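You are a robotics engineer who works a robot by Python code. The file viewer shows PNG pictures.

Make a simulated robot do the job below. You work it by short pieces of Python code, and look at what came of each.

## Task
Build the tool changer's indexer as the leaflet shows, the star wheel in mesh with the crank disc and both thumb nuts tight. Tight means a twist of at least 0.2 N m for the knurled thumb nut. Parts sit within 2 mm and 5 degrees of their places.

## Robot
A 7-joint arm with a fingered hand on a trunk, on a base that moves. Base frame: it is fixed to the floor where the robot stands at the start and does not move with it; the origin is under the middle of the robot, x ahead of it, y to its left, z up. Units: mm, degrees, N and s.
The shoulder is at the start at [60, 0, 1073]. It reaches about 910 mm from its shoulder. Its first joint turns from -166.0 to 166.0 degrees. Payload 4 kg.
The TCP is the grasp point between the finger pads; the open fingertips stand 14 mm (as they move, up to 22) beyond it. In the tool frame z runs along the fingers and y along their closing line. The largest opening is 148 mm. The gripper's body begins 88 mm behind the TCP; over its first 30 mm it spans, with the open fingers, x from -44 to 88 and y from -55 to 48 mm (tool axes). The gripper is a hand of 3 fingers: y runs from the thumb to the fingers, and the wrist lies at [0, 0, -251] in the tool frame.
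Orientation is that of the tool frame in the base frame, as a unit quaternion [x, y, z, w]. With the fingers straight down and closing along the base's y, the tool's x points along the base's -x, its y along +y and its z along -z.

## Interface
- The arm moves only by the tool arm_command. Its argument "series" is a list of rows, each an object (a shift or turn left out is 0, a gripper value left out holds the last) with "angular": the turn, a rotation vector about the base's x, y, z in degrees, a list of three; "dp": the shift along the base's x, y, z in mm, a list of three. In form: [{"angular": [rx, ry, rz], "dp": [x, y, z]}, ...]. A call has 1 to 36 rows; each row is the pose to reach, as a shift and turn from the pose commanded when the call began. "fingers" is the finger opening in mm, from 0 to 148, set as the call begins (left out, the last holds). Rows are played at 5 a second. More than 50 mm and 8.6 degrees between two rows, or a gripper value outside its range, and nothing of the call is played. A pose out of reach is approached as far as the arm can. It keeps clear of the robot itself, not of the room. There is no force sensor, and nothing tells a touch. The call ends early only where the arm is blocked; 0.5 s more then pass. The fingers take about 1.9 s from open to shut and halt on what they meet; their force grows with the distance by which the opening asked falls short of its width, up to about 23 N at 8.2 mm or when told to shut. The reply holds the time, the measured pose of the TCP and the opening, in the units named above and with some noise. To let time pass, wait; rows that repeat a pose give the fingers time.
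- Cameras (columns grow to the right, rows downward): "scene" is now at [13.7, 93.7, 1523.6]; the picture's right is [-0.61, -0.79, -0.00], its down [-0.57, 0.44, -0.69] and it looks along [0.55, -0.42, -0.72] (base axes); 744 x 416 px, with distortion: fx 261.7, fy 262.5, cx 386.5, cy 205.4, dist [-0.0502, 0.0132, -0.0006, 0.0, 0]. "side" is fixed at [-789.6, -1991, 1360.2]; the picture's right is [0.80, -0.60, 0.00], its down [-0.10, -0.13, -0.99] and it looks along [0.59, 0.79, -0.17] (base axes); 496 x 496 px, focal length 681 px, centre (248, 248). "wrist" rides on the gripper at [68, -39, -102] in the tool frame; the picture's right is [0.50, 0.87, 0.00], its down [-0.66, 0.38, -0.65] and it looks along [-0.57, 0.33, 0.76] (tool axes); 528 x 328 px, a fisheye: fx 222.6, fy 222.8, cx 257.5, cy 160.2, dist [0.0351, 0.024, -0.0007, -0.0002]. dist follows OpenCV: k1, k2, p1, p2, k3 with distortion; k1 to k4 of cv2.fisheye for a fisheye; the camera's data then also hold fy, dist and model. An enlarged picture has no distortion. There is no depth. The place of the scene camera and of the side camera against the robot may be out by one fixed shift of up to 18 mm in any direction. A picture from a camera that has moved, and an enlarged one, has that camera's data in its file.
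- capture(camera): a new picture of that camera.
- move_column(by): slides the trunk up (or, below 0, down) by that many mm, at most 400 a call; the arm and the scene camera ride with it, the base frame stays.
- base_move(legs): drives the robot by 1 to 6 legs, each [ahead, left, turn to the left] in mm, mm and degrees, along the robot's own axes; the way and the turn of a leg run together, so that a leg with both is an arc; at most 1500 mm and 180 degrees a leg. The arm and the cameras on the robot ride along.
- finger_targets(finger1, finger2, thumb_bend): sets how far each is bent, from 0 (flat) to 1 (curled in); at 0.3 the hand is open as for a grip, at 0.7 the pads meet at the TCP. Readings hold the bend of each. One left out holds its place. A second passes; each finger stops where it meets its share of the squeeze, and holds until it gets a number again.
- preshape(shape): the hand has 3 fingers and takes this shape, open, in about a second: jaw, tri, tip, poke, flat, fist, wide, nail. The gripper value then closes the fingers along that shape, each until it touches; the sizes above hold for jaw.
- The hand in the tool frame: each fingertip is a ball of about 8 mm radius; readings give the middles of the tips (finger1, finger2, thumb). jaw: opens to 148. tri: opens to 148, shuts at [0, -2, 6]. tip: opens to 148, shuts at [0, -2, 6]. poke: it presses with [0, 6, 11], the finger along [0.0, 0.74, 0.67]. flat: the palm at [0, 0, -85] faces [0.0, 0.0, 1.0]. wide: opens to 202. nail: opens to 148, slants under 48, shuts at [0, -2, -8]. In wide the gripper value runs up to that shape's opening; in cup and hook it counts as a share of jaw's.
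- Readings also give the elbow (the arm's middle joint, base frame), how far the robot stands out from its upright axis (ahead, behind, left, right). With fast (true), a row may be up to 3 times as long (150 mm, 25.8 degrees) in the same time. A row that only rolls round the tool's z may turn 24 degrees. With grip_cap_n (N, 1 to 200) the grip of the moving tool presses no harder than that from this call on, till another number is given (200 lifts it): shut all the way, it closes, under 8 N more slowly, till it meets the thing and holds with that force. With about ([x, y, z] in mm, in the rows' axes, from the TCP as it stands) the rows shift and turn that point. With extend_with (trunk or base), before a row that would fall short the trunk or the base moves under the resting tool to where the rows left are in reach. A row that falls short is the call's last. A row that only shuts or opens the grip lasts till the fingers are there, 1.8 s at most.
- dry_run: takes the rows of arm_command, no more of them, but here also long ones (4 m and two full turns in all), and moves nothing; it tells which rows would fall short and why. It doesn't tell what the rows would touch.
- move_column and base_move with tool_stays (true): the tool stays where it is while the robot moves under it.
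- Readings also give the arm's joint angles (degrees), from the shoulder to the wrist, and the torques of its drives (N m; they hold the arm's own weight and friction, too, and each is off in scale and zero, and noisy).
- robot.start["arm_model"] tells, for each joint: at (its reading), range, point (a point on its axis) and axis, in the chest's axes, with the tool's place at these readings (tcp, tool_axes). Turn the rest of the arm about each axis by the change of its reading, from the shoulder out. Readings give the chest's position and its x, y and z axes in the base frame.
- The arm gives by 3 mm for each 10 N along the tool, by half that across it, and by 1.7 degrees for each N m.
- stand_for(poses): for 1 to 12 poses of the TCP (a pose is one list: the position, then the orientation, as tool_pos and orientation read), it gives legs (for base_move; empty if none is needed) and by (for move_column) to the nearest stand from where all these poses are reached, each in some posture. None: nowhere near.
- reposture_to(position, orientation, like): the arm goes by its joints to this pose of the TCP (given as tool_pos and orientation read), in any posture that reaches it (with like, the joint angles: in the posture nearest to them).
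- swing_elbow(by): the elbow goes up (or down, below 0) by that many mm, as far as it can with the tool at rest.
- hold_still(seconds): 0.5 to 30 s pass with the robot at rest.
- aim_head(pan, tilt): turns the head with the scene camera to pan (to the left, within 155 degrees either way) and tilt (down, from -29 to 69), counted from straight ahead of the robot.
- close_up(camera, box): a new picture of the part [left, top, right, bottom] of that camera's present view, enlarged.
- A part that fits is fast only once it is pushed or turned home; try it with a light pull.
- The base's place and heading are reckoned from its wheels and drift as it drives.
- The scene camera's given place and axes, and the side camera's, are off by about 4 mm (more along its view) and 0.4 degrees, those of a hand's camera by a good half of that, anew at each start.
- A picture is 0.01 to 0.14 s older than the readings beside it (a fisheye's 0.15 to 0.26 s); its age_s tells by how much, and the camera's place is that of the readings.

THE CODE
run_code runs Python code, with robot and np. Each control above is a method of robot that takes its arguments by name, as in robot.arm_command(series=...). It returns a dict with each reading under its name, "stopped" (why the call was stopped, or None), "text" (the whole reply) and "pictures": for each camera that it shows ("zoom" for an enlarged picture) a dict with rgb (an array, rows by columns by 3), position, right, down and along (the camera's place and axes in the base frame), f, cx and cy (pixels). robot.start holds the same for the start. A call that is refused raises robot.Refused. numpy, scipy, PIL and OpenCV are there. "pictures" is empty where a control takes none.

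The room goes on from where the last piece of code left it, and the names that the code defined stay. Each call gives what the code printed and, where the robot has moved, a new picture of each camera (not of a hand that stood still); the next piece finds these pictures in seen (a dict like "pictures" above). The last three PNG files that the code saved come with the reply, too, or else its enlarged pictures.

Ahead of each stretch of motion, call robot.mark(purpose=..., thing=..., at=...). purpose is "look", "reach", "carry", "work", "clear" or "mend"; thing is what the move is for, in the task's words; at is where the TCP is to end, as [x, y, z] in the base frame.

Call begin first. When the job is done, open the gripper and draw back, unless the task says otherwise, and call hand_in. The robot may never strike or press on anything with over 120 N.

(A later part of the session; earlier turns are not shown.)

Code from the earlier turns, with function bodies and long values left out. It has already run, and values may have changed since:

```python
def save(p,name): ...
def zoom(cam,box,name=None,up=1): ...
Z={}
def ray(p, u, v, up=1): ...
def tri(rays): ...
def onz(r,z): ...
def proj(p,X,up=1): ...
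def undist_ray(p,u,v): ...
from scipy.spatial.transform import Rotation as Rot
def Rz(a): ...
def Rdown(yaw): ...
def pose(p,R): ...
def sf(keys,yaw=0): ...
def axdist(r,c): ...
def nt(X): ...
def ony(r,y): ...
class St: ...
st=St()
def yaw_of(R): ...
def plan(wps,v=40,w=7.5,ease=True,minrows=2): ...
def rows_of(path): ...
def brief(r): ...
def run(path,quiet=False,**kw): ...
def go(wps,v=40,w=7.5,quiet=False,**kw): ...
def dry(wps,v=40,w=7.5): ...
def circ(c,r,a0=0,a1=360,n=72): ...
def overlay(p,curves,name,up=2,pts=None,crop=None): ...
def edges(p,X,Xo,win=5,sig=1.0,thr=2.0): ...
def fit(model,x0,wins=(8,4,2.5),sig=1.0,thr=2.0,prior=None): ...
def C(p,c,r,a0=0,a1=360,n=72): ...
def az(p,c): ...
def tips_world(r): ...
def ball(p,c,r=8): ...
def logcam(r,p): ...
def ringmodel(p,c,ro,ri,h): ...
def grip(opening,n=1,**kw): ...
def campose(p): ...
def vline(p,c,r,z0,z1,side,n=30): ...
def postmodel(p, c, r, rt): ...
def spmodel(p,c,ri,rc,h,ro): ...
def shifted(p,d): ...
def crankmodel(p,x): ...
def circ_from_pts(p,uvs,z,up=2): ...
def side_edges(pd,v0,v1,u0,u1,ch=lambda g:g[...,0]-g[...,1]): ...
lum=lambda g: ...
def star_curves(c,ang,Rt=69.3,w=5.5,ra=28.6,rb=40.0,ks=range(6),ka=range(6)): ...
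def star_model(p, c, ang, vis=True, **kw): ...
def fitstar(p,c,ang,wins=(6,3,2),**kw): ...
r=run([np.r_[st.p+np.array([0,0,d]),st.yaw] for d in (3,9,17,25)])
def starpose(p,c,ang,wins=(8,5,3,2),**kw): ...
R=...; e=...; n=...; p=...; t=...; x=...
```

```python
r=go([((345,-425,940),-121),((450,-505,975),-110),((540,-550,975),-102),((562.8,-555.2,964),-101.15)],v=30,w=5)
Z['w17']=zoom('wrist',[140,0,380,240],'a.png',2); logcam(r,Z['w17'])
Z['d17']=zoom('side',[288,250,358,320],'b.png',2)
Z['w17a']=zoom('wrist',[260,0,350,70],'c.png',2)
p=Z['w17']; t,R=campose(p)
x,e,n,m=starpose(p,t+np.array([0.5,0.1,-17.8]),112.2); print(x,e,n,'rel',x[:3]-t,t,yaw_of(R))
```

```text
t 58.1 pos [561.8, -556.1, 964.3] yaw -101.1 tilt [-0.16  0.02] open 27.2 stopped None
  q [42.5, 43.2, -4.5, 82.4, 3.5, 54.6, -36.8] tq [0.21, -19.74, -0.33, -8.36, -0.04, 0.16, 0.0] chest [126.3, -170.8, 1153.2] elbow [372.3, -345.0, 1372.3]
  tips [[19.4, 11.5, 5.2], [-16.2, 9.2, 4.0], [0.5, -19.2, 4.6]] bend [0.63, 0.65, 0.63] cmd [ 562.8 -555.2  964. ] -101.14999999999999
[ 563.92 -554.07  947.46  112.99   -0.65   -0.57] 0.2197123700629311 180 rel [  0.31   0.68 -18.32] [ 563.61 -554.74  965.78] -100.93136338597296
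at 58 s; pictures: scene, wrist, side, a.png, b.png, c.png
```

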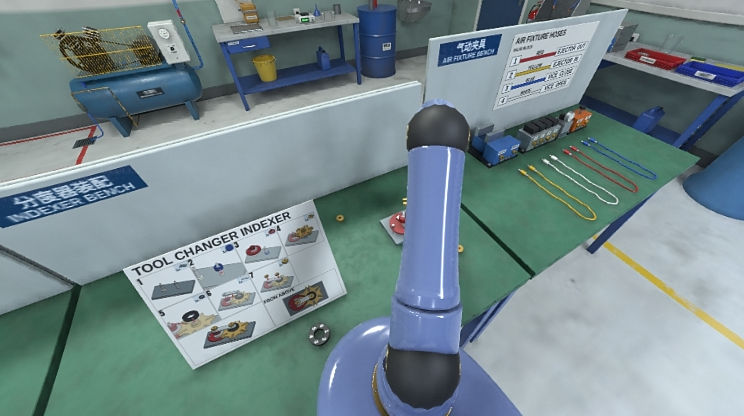

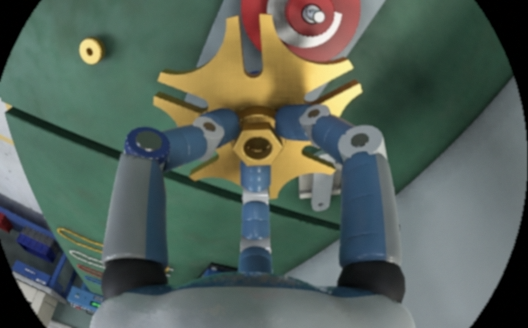

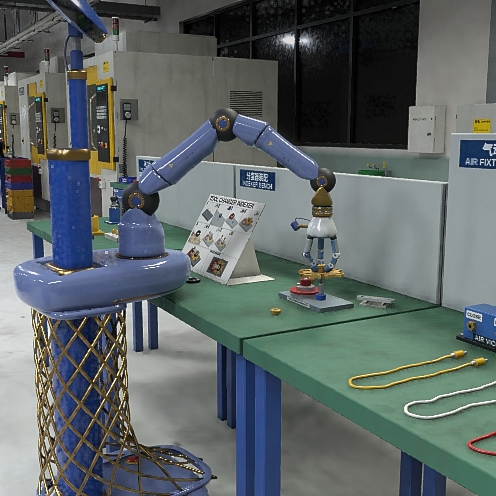

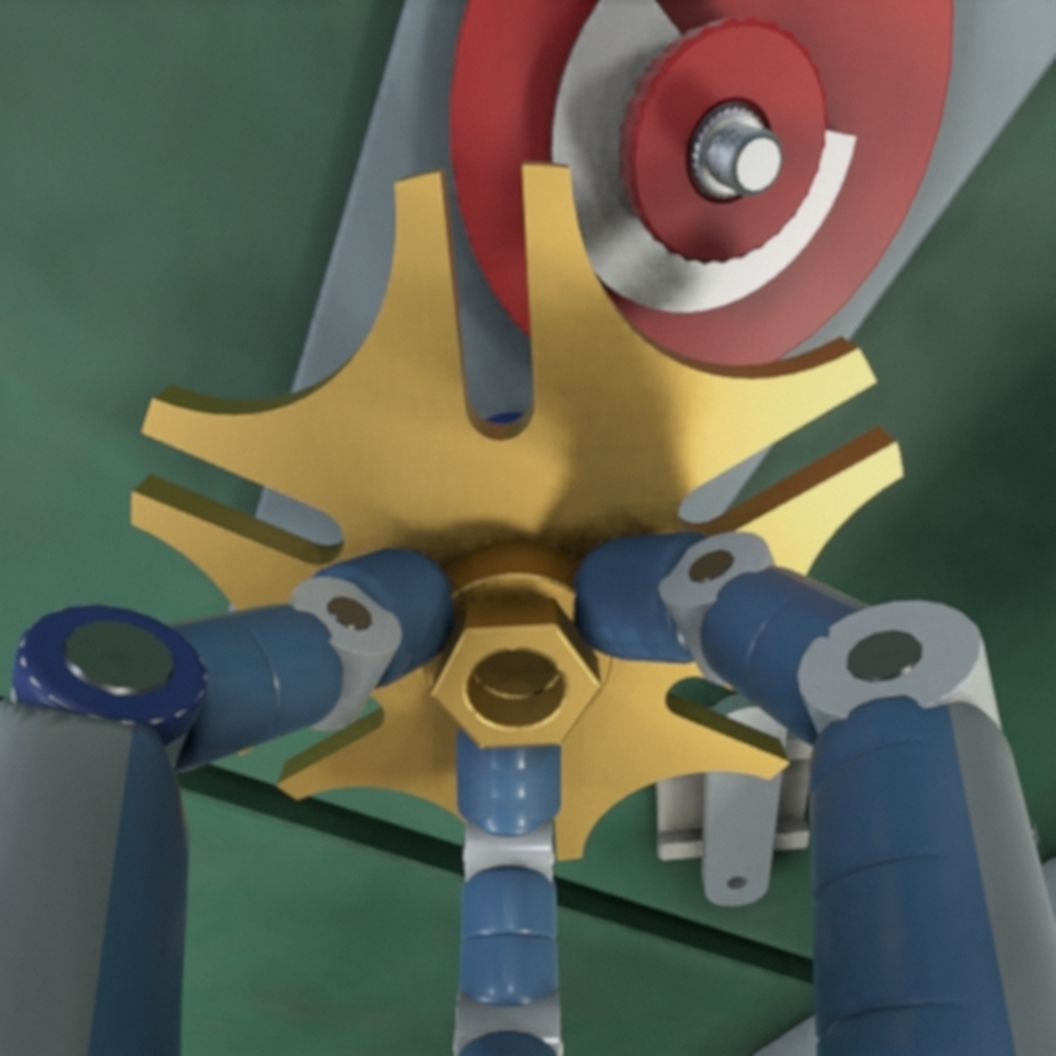

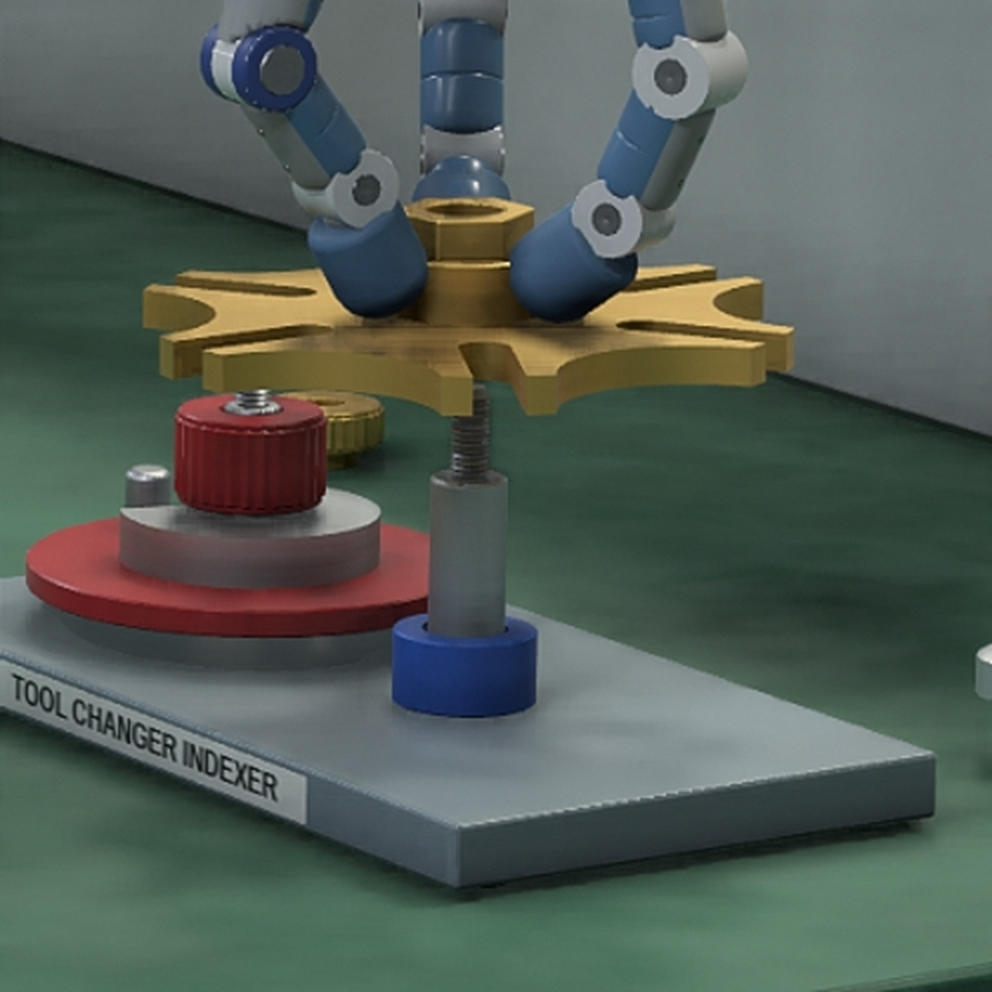

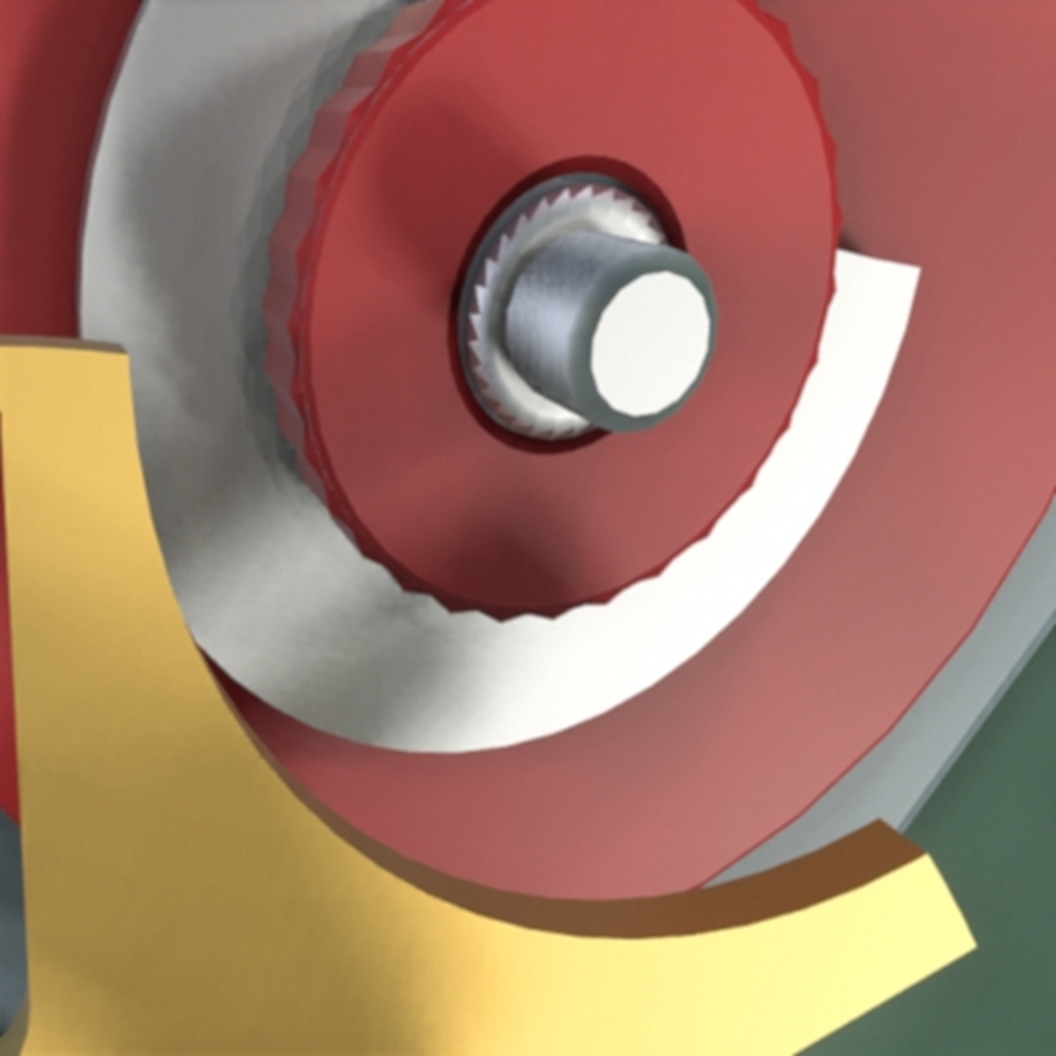

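```python
for k,c0,a0 in (('w14',(327.44,-413.24,854.3),92.63),('w15',(326.7,-412.4,853.9),92.6)):
    p=Z[k]
    x,e,n=fit(lambda x:star_model(p,x[:3],x[3],w=x[4],ra=x[5]),[*c0,a0,5.22,28.34],wins=(3,2),thr=5); print(k,x,e,n)
p=Z['w17']; t,R=campose(p)
def starpose(p,x0,wins=(5,3,2),ra=28.34,w=5.22):
    def model(x):
        Rm=Rot.from_rotvec(np.radians([x[4],x[5],0])).as_matrix()
        return [(p,x[:3]+X@Rm.T,x[:3]+Xo@Rm.T) for X,Xo in star_curves(np.zeros(3),x[3],w=w,ra=ra)]
    x,e,n=fit(model,x0,wins=wins,thr=4); return x,e,n,model
x,e,n,m=starpose(p,[563.92,-554.07,947.46,112.99,-0.65,-0.57],wins=(2,1.5,1.5)); print(x,e,n)
overlay(p,[q[1] for q in m(x)],'a.png',2)
pa=Z['w17a']
for z in (927,929.5): print('Atop',circ_from_pts(pa,[(660,271),(711,325),(640,416),(591,360)],z))
for z in (906,909): print('bore',circ_from_pts(pa,[(590,156),(448,320),(545,453),(660,195),(490,215),(470,405)],z))
for z in (882,885): print('cam',circ_from_pts(pa,[(145,5),(82,250),(205,650),(440,753),(700,655),(860,440),(919,272)],z))
pd=Z['d17']
```

```text
w14 [ 327.46 -413.13  854.55   92.63    5.22   28.41] 0.03406850921268481 203
w15 [ 326.71 -412.34  854.     92.58    5.25   28.39] 0.02895721862171737 198
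[ 563.93 -554.07  947.44  112.99   -0.66   -0.58] 0.03415844482346272 180
Atop (array([ 575.99, -477.94,  927.  ]), np.float64(3.1667553921107685))
Atop (array([ 575.33, -477.98,  929.5 ]), np.float64(3.1104875280718787))
bore (array([ 575.78, -477.74,  906.  ]), np.float64(7.20402326037291))
bore (array([ 575.09, -477.79,  909.  ]), np.float64(7.0703679123152385))
cam (array([ 576.05, -477.7 ,  882.  ]), np.float64(29.483597770775898))
cam (array([ 575.44, -477.75,  885.  ]), np.float64(29.007287629075233))
at 58 s; pictures: a.png
```

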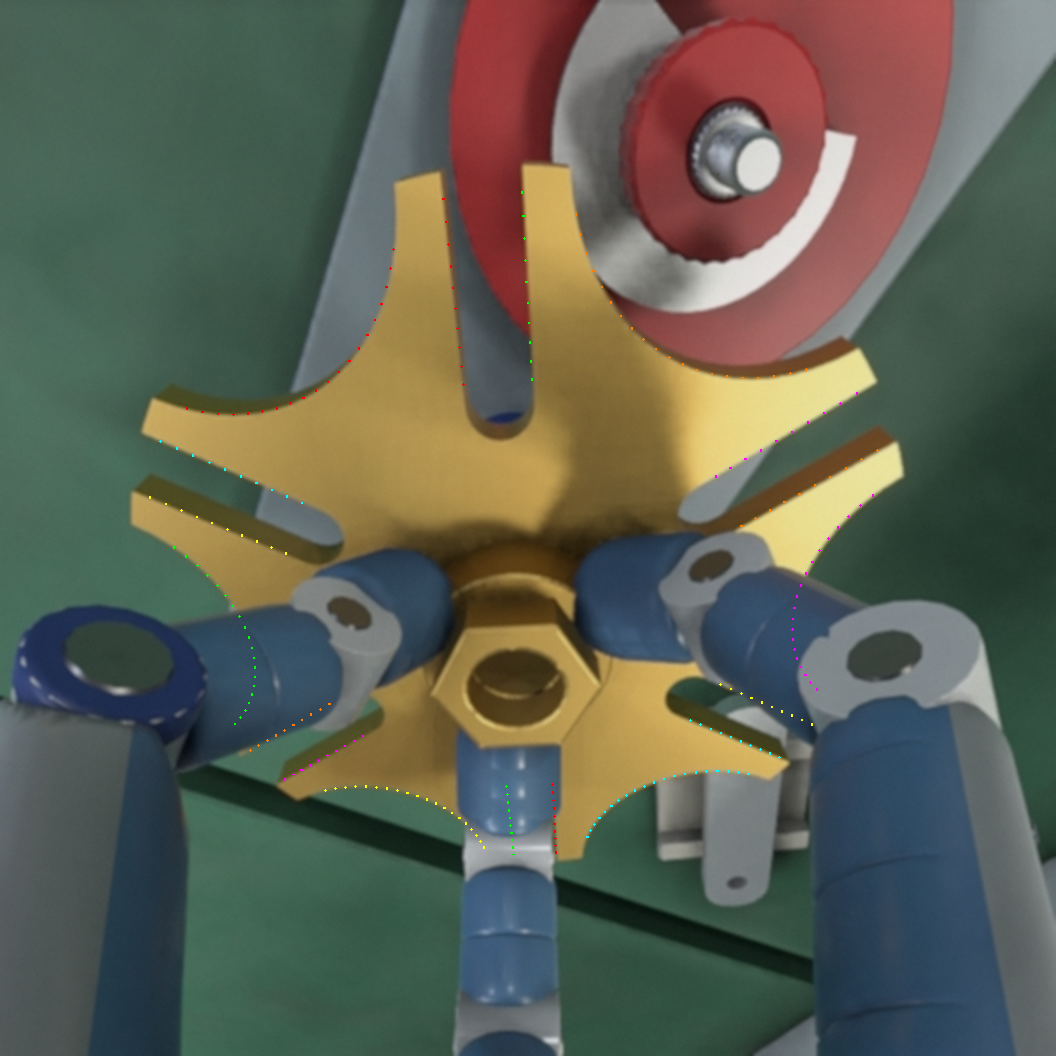

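```python
def line_fit(p,uv0,uv1,z,up=2):
    X0=onz(ray(p,*uv0,up),z); X1=onz(ray(p,*uv1,up),z); d=(X1-X0)/np.linalg.norm(X1-X0); nn=np.array([-d[1],d[0],0]); s=np.linspace(0,1,40)[:,None]
    def model(x):
        X=(X0+x[0]*nn)*(1-s)+(X1+x[1]*nn)*s; return [(p,X,X+0.2*d)]
    x,e,n=fit(model,[0,0],wins=(3,2)); a=X0+x[0]*nn;b=X1+x[1]*nn
    return a,b,np.degrees(np.arctan2(*(a-b)[1::-1])),e
print(line_fit(p,(403,10),(297,375),861.5)); print(line_fit(p,(1045,72),(860,325),861.5))
b=st.p+np.array([0.3,-2.0,0])
r=go([(b+np.array([0,0,-6]),st.yaw-0.7),(b+np.array([0,0,-26]),st.yaw-0.7)],v=7)
Z['w18']=zoom('wrist',[140,0,380,240]); logcam(r,Z['w18'])
Z['w18h']=zoom('wrist',[228,115,288,175],'a.png',2)
Z['d18']=zoom('side',[288,250,358,320],'b.png',2)
Z['w18a']=zoom('wrist',[260,0,360,80],'c.png',2)
p=Z['w18']; t,R=campose(p)
x,e,n,m=starpose(p,[*(t+np.array([0.3,0.7,-18.3])),112.3,-0.65,-0.57]); print(x,e,n,'rel',x[:3]-t,t,yaw_of(R))
```

```text
(array([ 513.42, -478.15,  861.5 ]), array([ 503.31, -553.76,  861.5 ]), np.float64(82.38687694242392), 0.021647806183870417)
(array([ 640.81, -443.94,  861.5 ]), array([ 633.66, -496.4 ,  861.5 ]), np.float64(82.2379589352507), 0.0)
t 59.8 pos [563.8, -557.6, 938.0] yaw -101.4 tilt [-0.25 -0.06] open 27.2 stopped None
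  q [42.7, 45.7, -4.4, 82.8, 3.8, 51.7, -36.6] tq [0.08, -20.46, -0.46, -8.0, -0.05, 0.15, 0.03] chest [126.3, -170.8, 1153.2] elbow [375.3, -352.9, 1362.6]
  tips [[19.4, 11.5, 5.2], [-16.2, 9.2, 4.0], [0.5, -19.2, 4.6]] bend [0.63, 0.65, 0.63] cmd [ 563.1 -557.2  938. ] -101.85
[ 562.13 -555.45  919.85  112.18   -0.11   -0.35] 0.0501518066249453 183 rel [  0.31   0.62 -18.39] [ 561.81 -556.08  938.24] -101.52153990649985
at 60 s; pictures: scene, wrist, side, a.png, b.png, c.png
```

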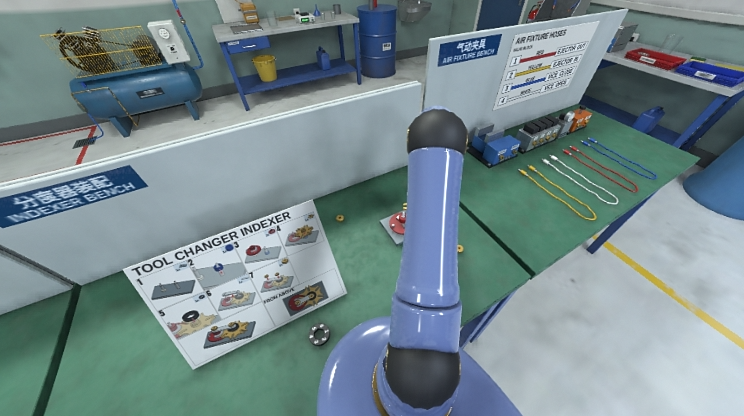

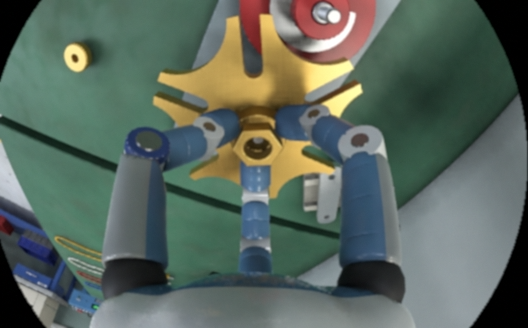

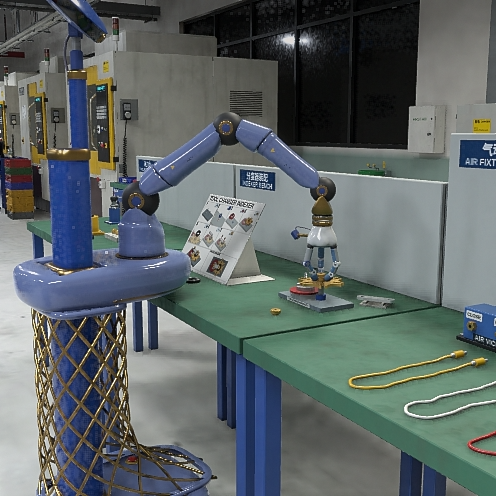

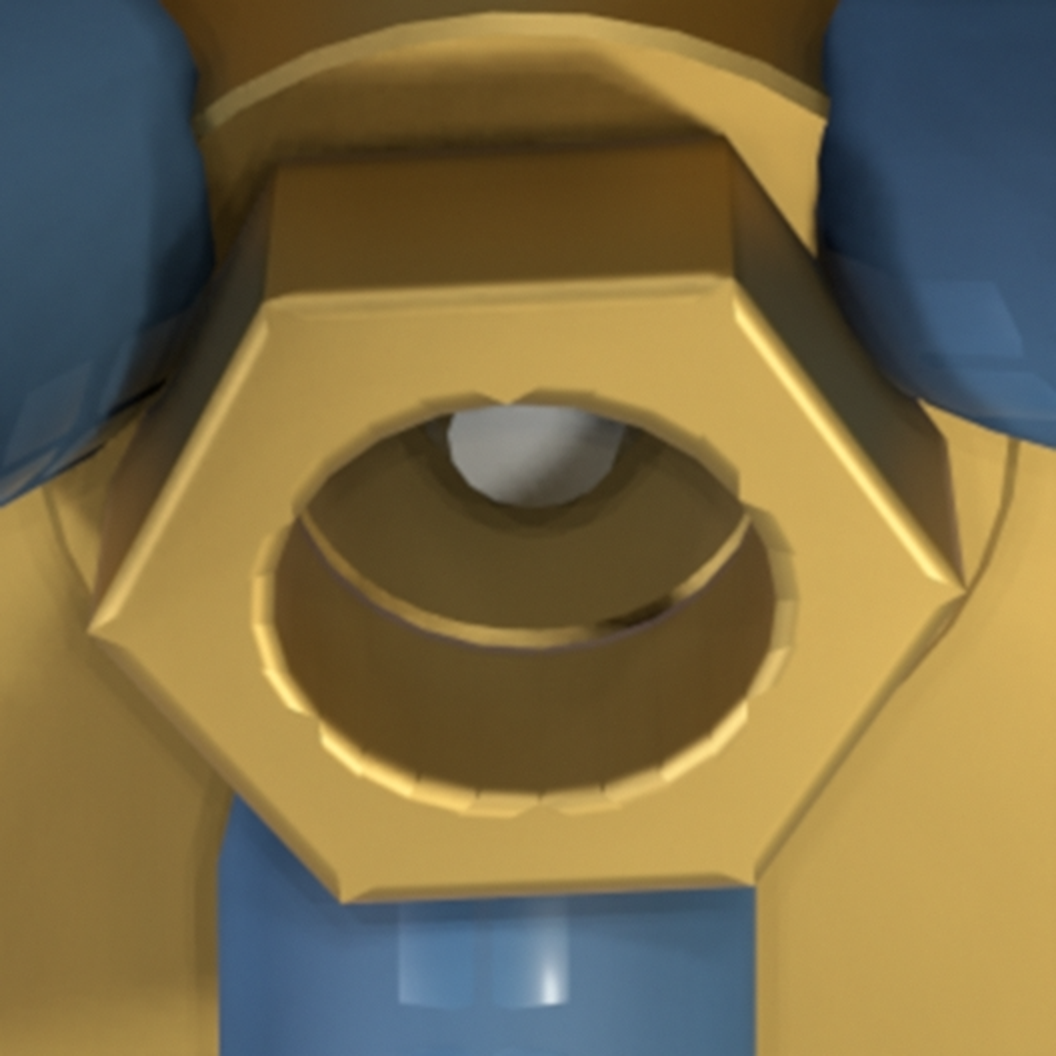

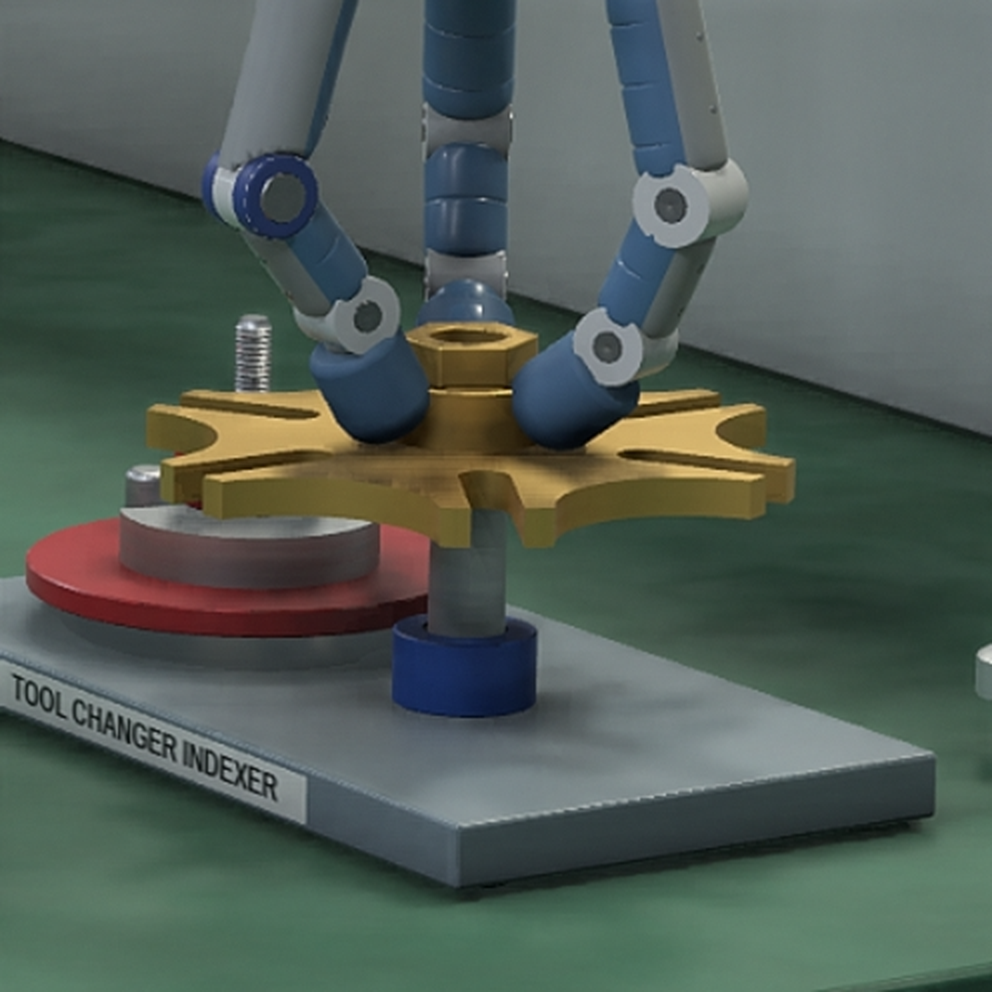

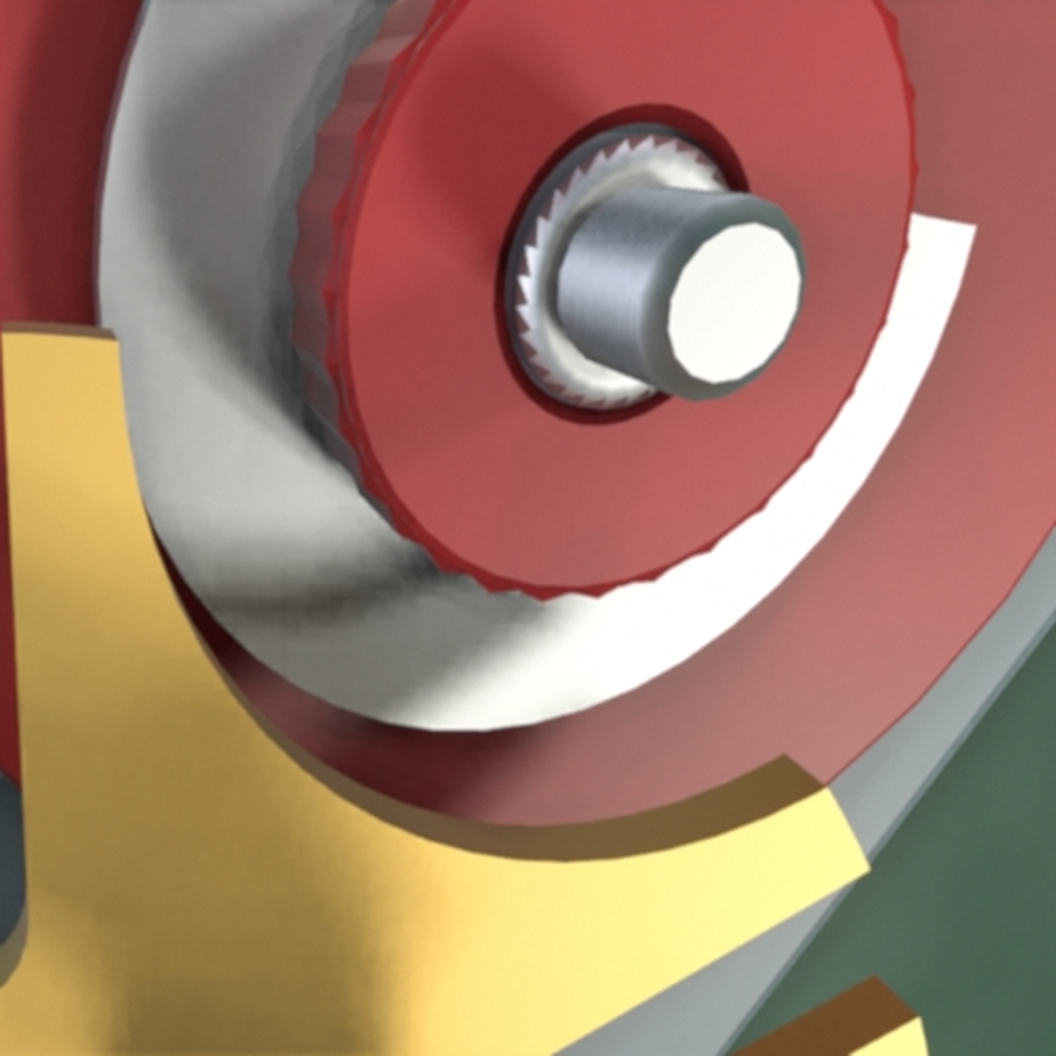

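```python
b=st.p+np.array([0.3,0.1,0])
r=run([np.r_[b+np.array([0,0,-d]),st.yaw] for d in (1.5,3.5,6,10,15,20,22.5)])
Z['w19']=zoom('wrist',[140,0,380,240]); logcam(r,Z['w19'])
Z['w19h']=zoom('wrist',[228,115,288,175],'a.png',2)
Z['d19']=zoom('side',[288,250,358,320],'b.png',2)
Z['w19a']=zoom('wrist',[255,0,365,85],'c.png',2)
p=Z['w19']; t,R=campose(p)
x,e,n,m=starpose(p,[*(t+np.array([0.3,0.7,-18.3])),112.2,-0.3,-0.4]); print(x,e,n,'rel',x[:3]-t,t,yaw_of(R))
```

```text
t 61.7 pos [563.5, -557.5, 915.4] yaw -101.4 tilt [-0.25 -0.06] open 26.8 stopped None
  q [42.7, 48.1, -4.3, 82.9, 3.9, 49.2, -36.7] tq [0.02, -20.58, -0.26, -7.52, 0.0, 0.11, 0.0] chest [126.3, -170.8, 1153.2] elbow [385.7, -360.6, 1350.9]
  tips [[18.3, 11.3, 5.3], [-16.1, 7.8, 4.7], [0.5, -19.2, 4.6]] bend [0.63, 0.65, 0.63] cmd [ 563.4 -557.1  915.5] -101.85
[ 563.98 -556.6   896.05  111.54    0.02   -0.72] 0.04123566189676575 184 rel [  0.03   0.46 -18.56] [ 563.95 -557.05  914.61] -101.56636720986404
at 62 s; pictures: scene, wrist, side, a.png, b.png, c.png
```

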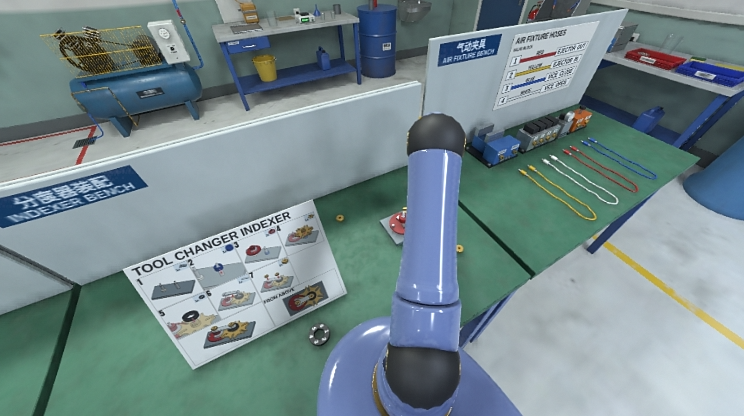

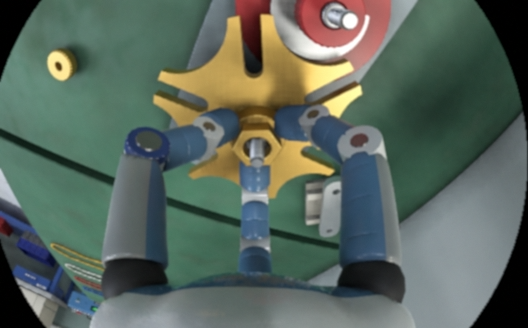

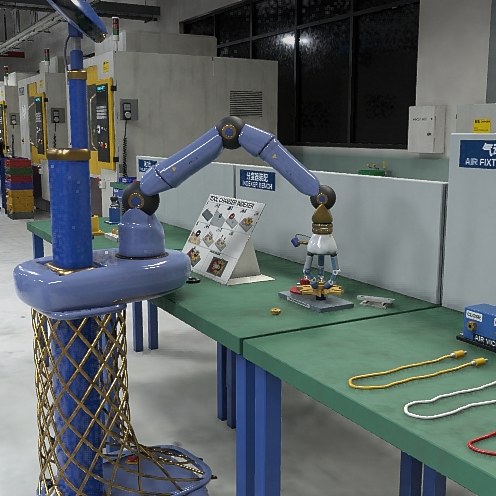

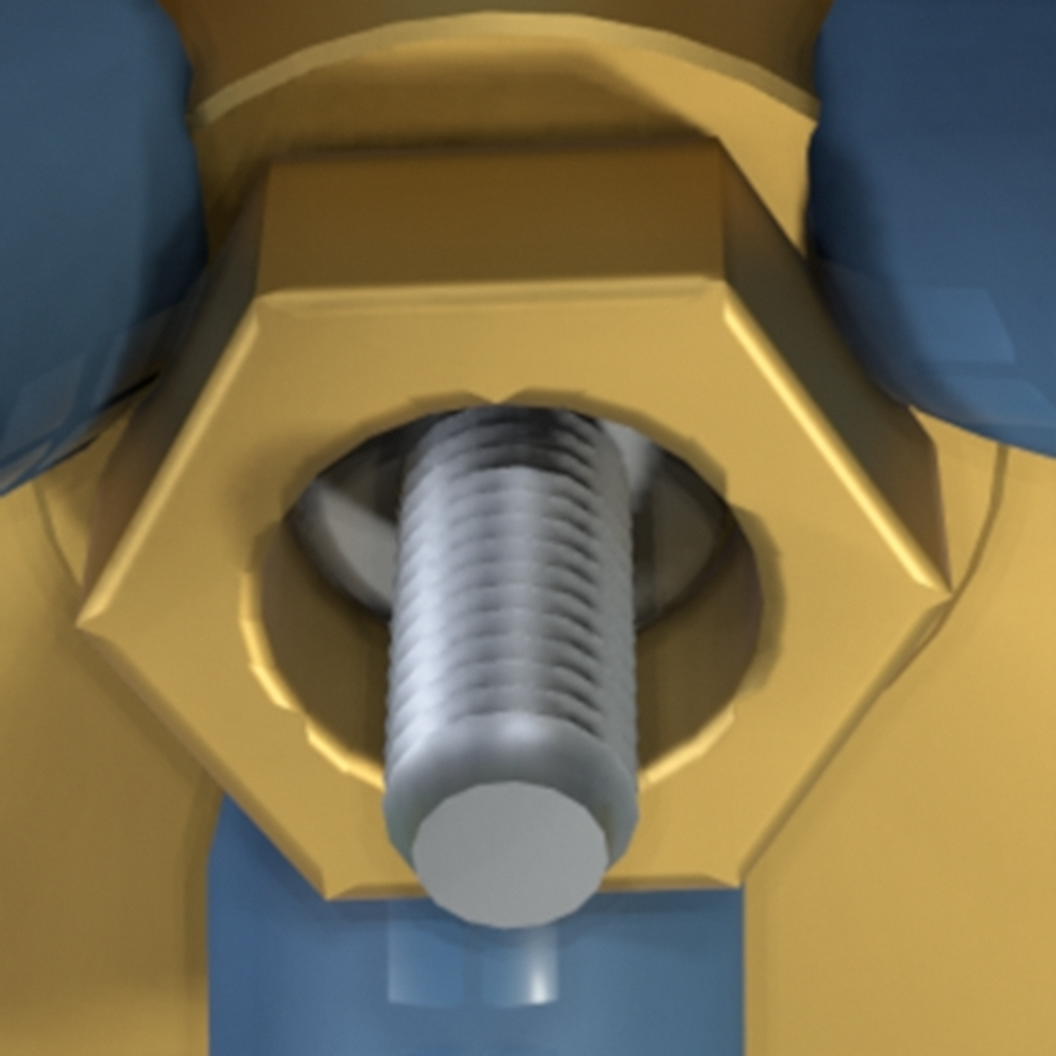

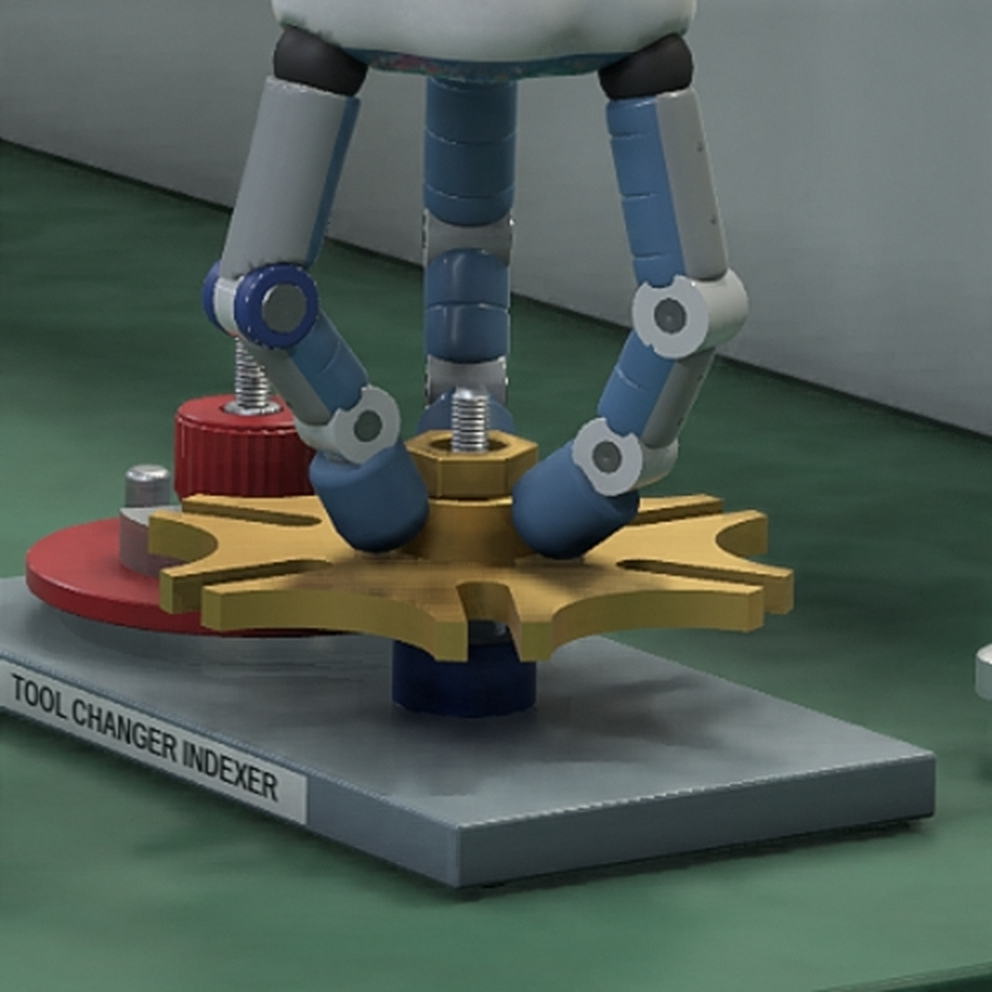

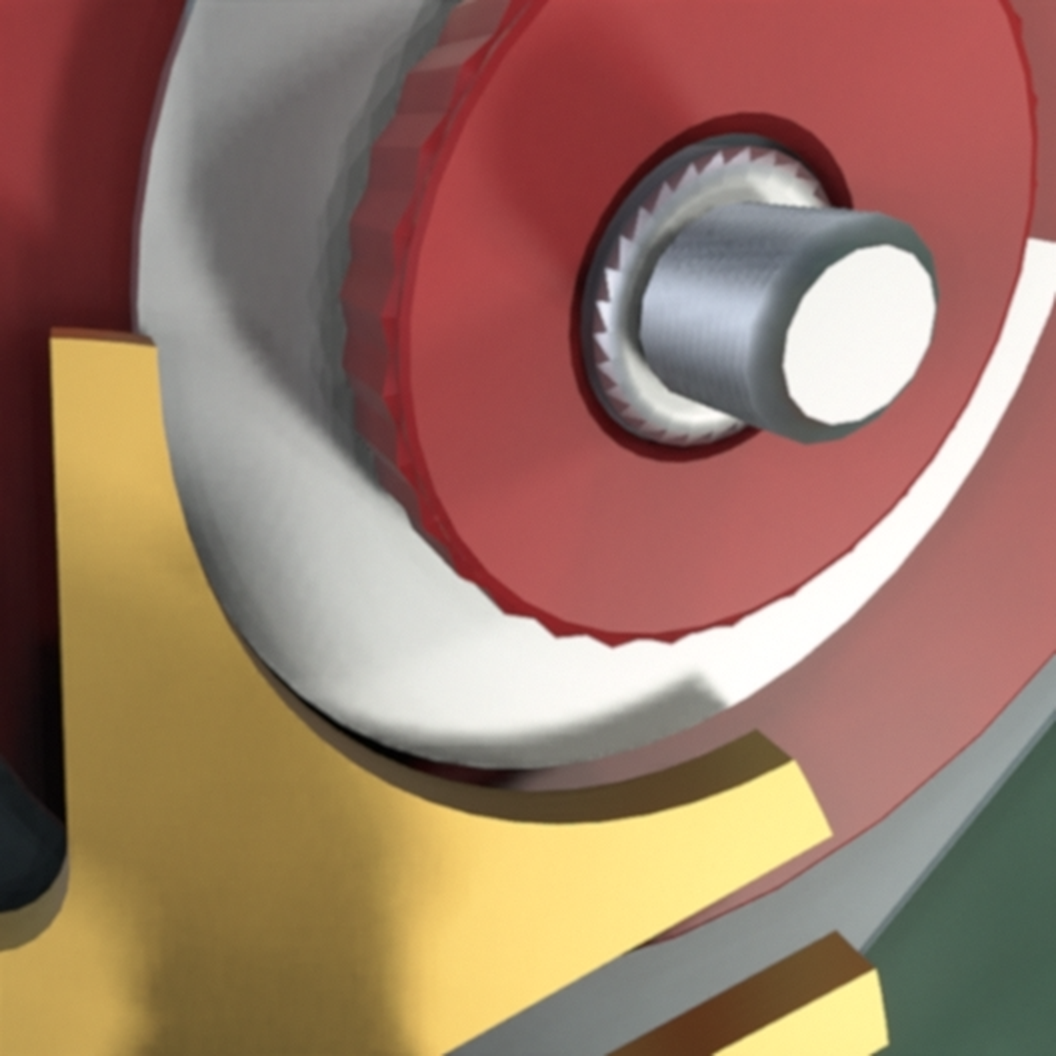

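```python
pa=Z['w19a']; xs=x.copy()
def mesh_err(pa,xs,dzs=(9,10.5,12)):
    for dz in dzs:
        zc=xs[2]-dz
        c,r0=circ_from_pts(pa,[(192,5),(141,250),(350,735),(500,768),(735,703),(900,555),(1050,330)],zc)
        a0=0
        y,e,n=fit(lambda y:[C(pa,(y[0],y[1],zc),y[2],255,360,50),C(pa,(y[0],y[1],zc),y[2],160,190,20)],[c[0],c[1],r0],wins=(2.5,1.5))
        ac=xs[:2]+80*np.array([np.cos(np.radians(xs[3]-30)),np.sin(np.radians(xs[3]-30))])
        d=y[:2]-xs[:2]
        print(dz,'cam',y,e,'arc centre',ac,'dist',np.linalg.norm(d),'az',np.degrees(np.arctan2(d[1],d[0])),'star arc az',xs[3]-30)
    return y,zc
y,zc=mesh_err(pa,xs)
overlay(pa,[circ((y[0],y[1],zc),y[2],n=200)]+[q[1] for q in m(xs)],'a.png',2)
print(line_fit(Z['w19'],(330,95),(290,300),861.5) if False else '')
```

```text
9 cam [ 574.58 -477.17   28.09] 0.2467055451191057 arc centre [ 575.75 -477.47] dist 80.13457154372544 az 82.39773363766322 star arc az 81.53884637212576
10.5 cam [ 574.98 -477.1    28.41] 0.2467055471334331 arc centre [ 575.75 -477.47] dist 80.25205122541347 az 82.1198171573498 star arc az 81.53884637212576
12 cam [ 575.38 -477.04   28.74] 0.24670554705597245 arc centre [ 575.75 -477.47] dist 80.371413526965 az 81.84271965985936 star arc az 81.53884637212576
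at 62 s; pictures: a.png
```

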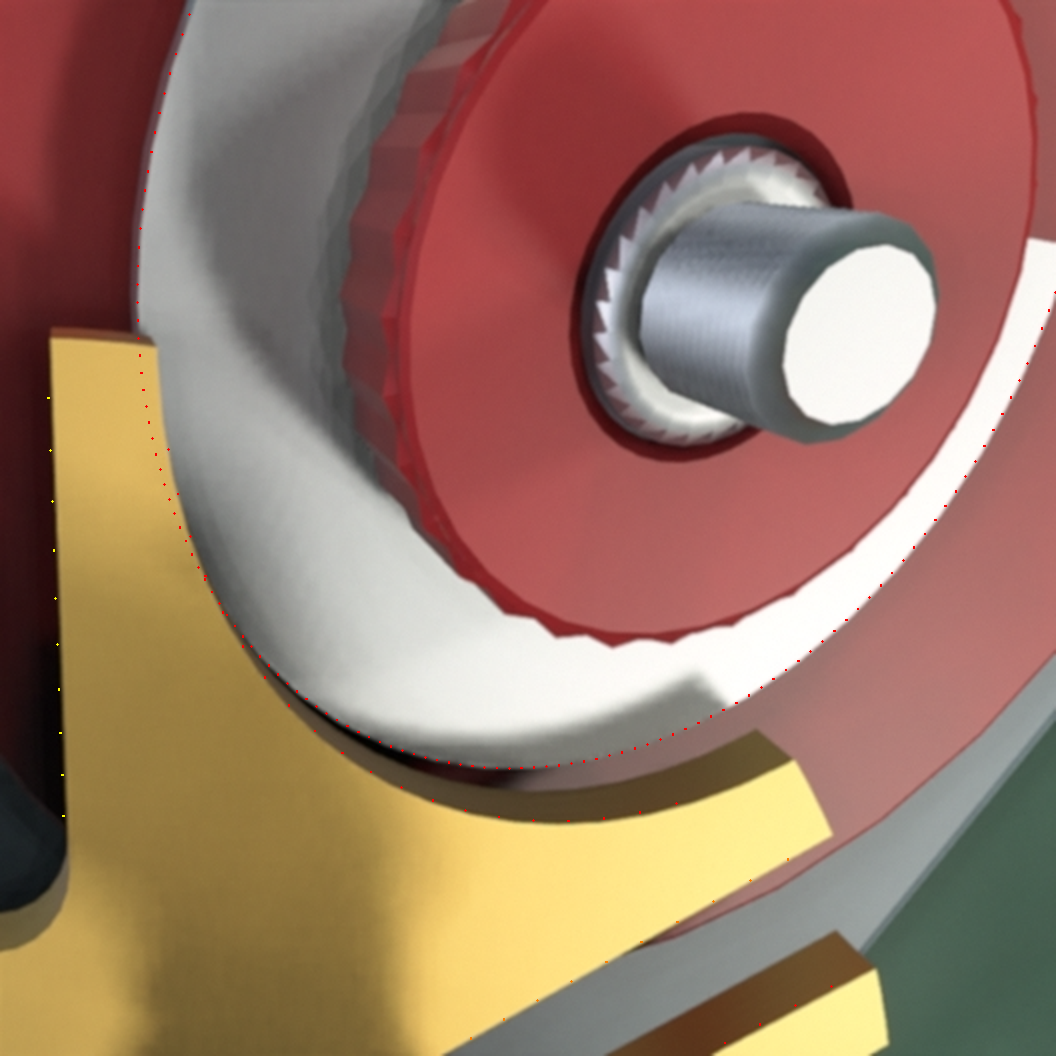

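```python
r=run([np.r_[st.p+np.array([0,0,-0.3]),st.yaw+0.85]])
Z['w20']=zoom('wrist',[140,0,380,240]); logcam(r,Z['w20'])
Z['w20a']=zoom('wrist',[255,0,365,85],'c.png',2)
p=Z['w20']; t,R=campose(p)
xs,e,n,m=starpose(p,[*(t+np.array([0.03,0.46,-18.56])),112.3,0,-0.7]); print(xs,e,n,'rel',xs[:3]-t,t,yaw_of(R))
y,zc=mesh_err(Z['w20a'],xs,dzs=(8,9,10))
```

```text
t 62.4 pos [563.7, -557.8, 915.7] yaw -101.1 tilt [0.03 0.32] open 26.8 stopped None
  q [43.2, 48.2, -3.9, 82.7, 4.1, 49.5, -37.5] tq [-0.33, -20.11, 0.08, -7.89, 0.08, 0.08, -0.01] chest [126.3, -170.7, 1153.2] elbow [382.7, -361.9, 1349.5]
  tips [[18.3, 11.3, 5.3], [-16.1, 7.8, 4.7], [0.5, -19.2, 4.6]] bend [0.63, 0.65, 0.63] cmd [ 563.4 -557.1  915.2] -101.0
[ 563.78 -556.32  896.71  112.01    0.4    -0.91] 0.2087187155011985 184 rel [  0.15   0.54 -18.57] [ 563.63 -556.86  915.28] -101.08423778414277
8 cam [ 573.71 -476.53   28.16] 0.2473267186673931 arc centre [ 574.89 -477.1 ] dist 80.41339707005908 az 82.90690425829465 star arc az 82.01481645352372
9 cam [ 573.98 -476.47   28.38] 0.24732671813119073 arc centre [ 574.89 -477.1 ] dist 80.4995561215351 az 82.71926739124929 star arc az 82.01481645352372
10 cam [ 574.25 -476.42   28.6 ] 0.2473267098364549 arc centre [ 574.89 -477.1 ] dist 80.5865766635024 az 82.53203375294038 star arc az 82.01481645352372
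at 62 s; pictures: scene, wrist, side, c.png
```

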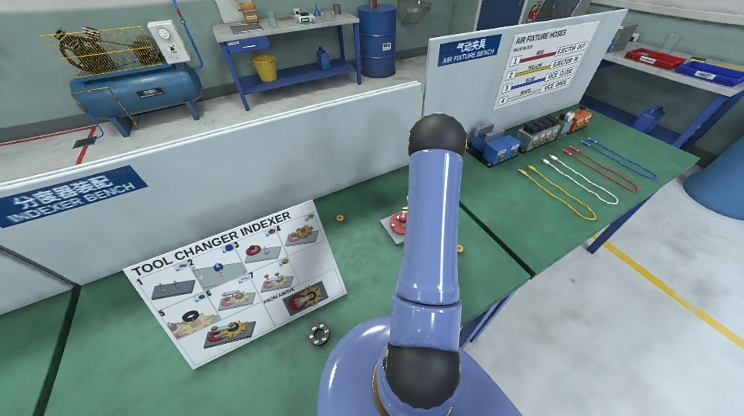

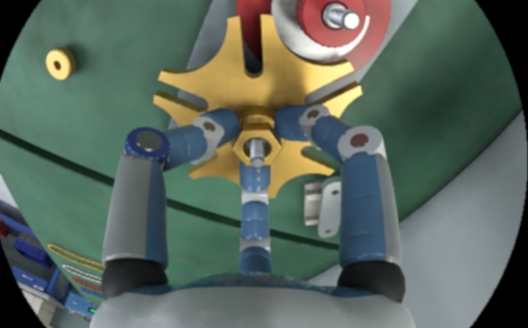

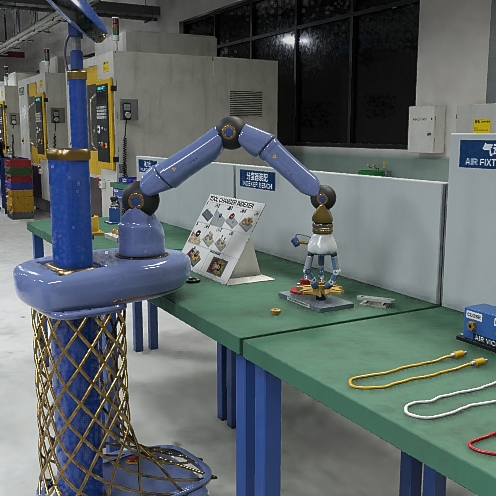

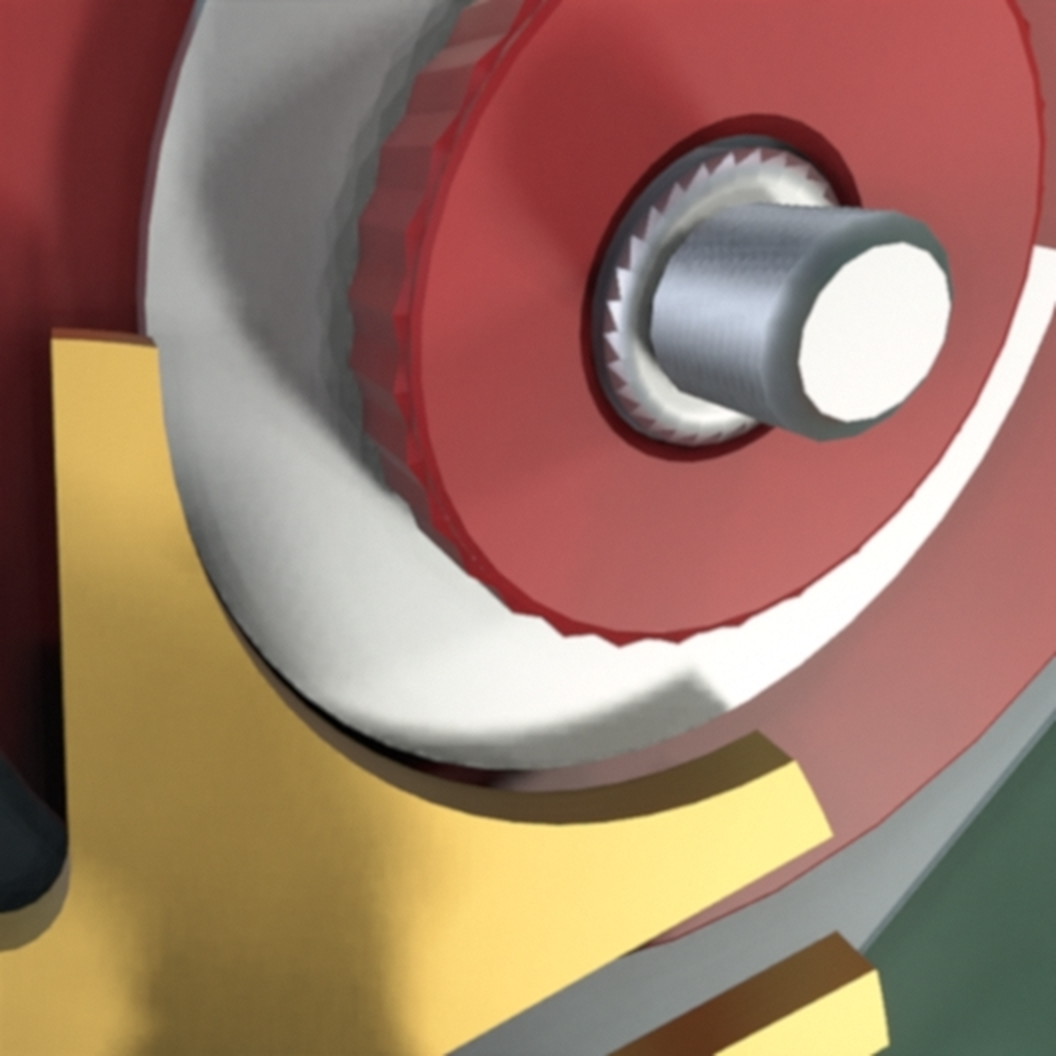

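```python
yw=st.yaw+0.7
r=run([np.r_[st.p+np.array([0,0,-d]),yw] for d in (0,0.5,2,4)])
Z['w21']=zoom('wrist',[140,0,380,240]); logcam(r,Z['w21'])
Z['w21a']=zoom('wrist',[255,0,365,85],'c.png',2)
Z['d21']=zoom('side',[288,250,358,320],'b.png',2)
p=Z['w21']; t,R=campose(p)
xs,e,n,m=starpose(p,[*(t+np.array([0.1,0.5,-18.56])),112.7,0,-0.7]); print(xs,e,n,'rel',xs[:3]-t,t,yaw_of(R))
```

```text
t 63.7 pos [563.9, -558.1, 911.2] yaw -100.3 tilt [-0.29  0.35] open 26.7 stopped None
  q [43.3, 48.6, -3.7, 82.7, 3.9, 49.1, -38.1] tq [0.11, -20.78, -0.32, -7.67, 0.03, 0.12, 0.02] chest [126.3, -170.7, 1153.2] elbow [386.6, -359.5, 1348.3]
  tips [[18.3, 11.3, 5.3], [-16.1, 7.8, 4.7], [0.5, -19.2, 4.6]] bend [0.63, 0.65, 0.63] cmd [ 563.4 -557.1  911.2] -100.3
[ 564.98 -555.6   891.53  112.9     0.61   -0.85] 0.20925575205842797 184 rel [  0.07   0.57 -18.64] [ 564.92 -556.17  910.17] -100.19287972635578
at 64 s; pictures: scene, wrist, side, c.png, b.png
```

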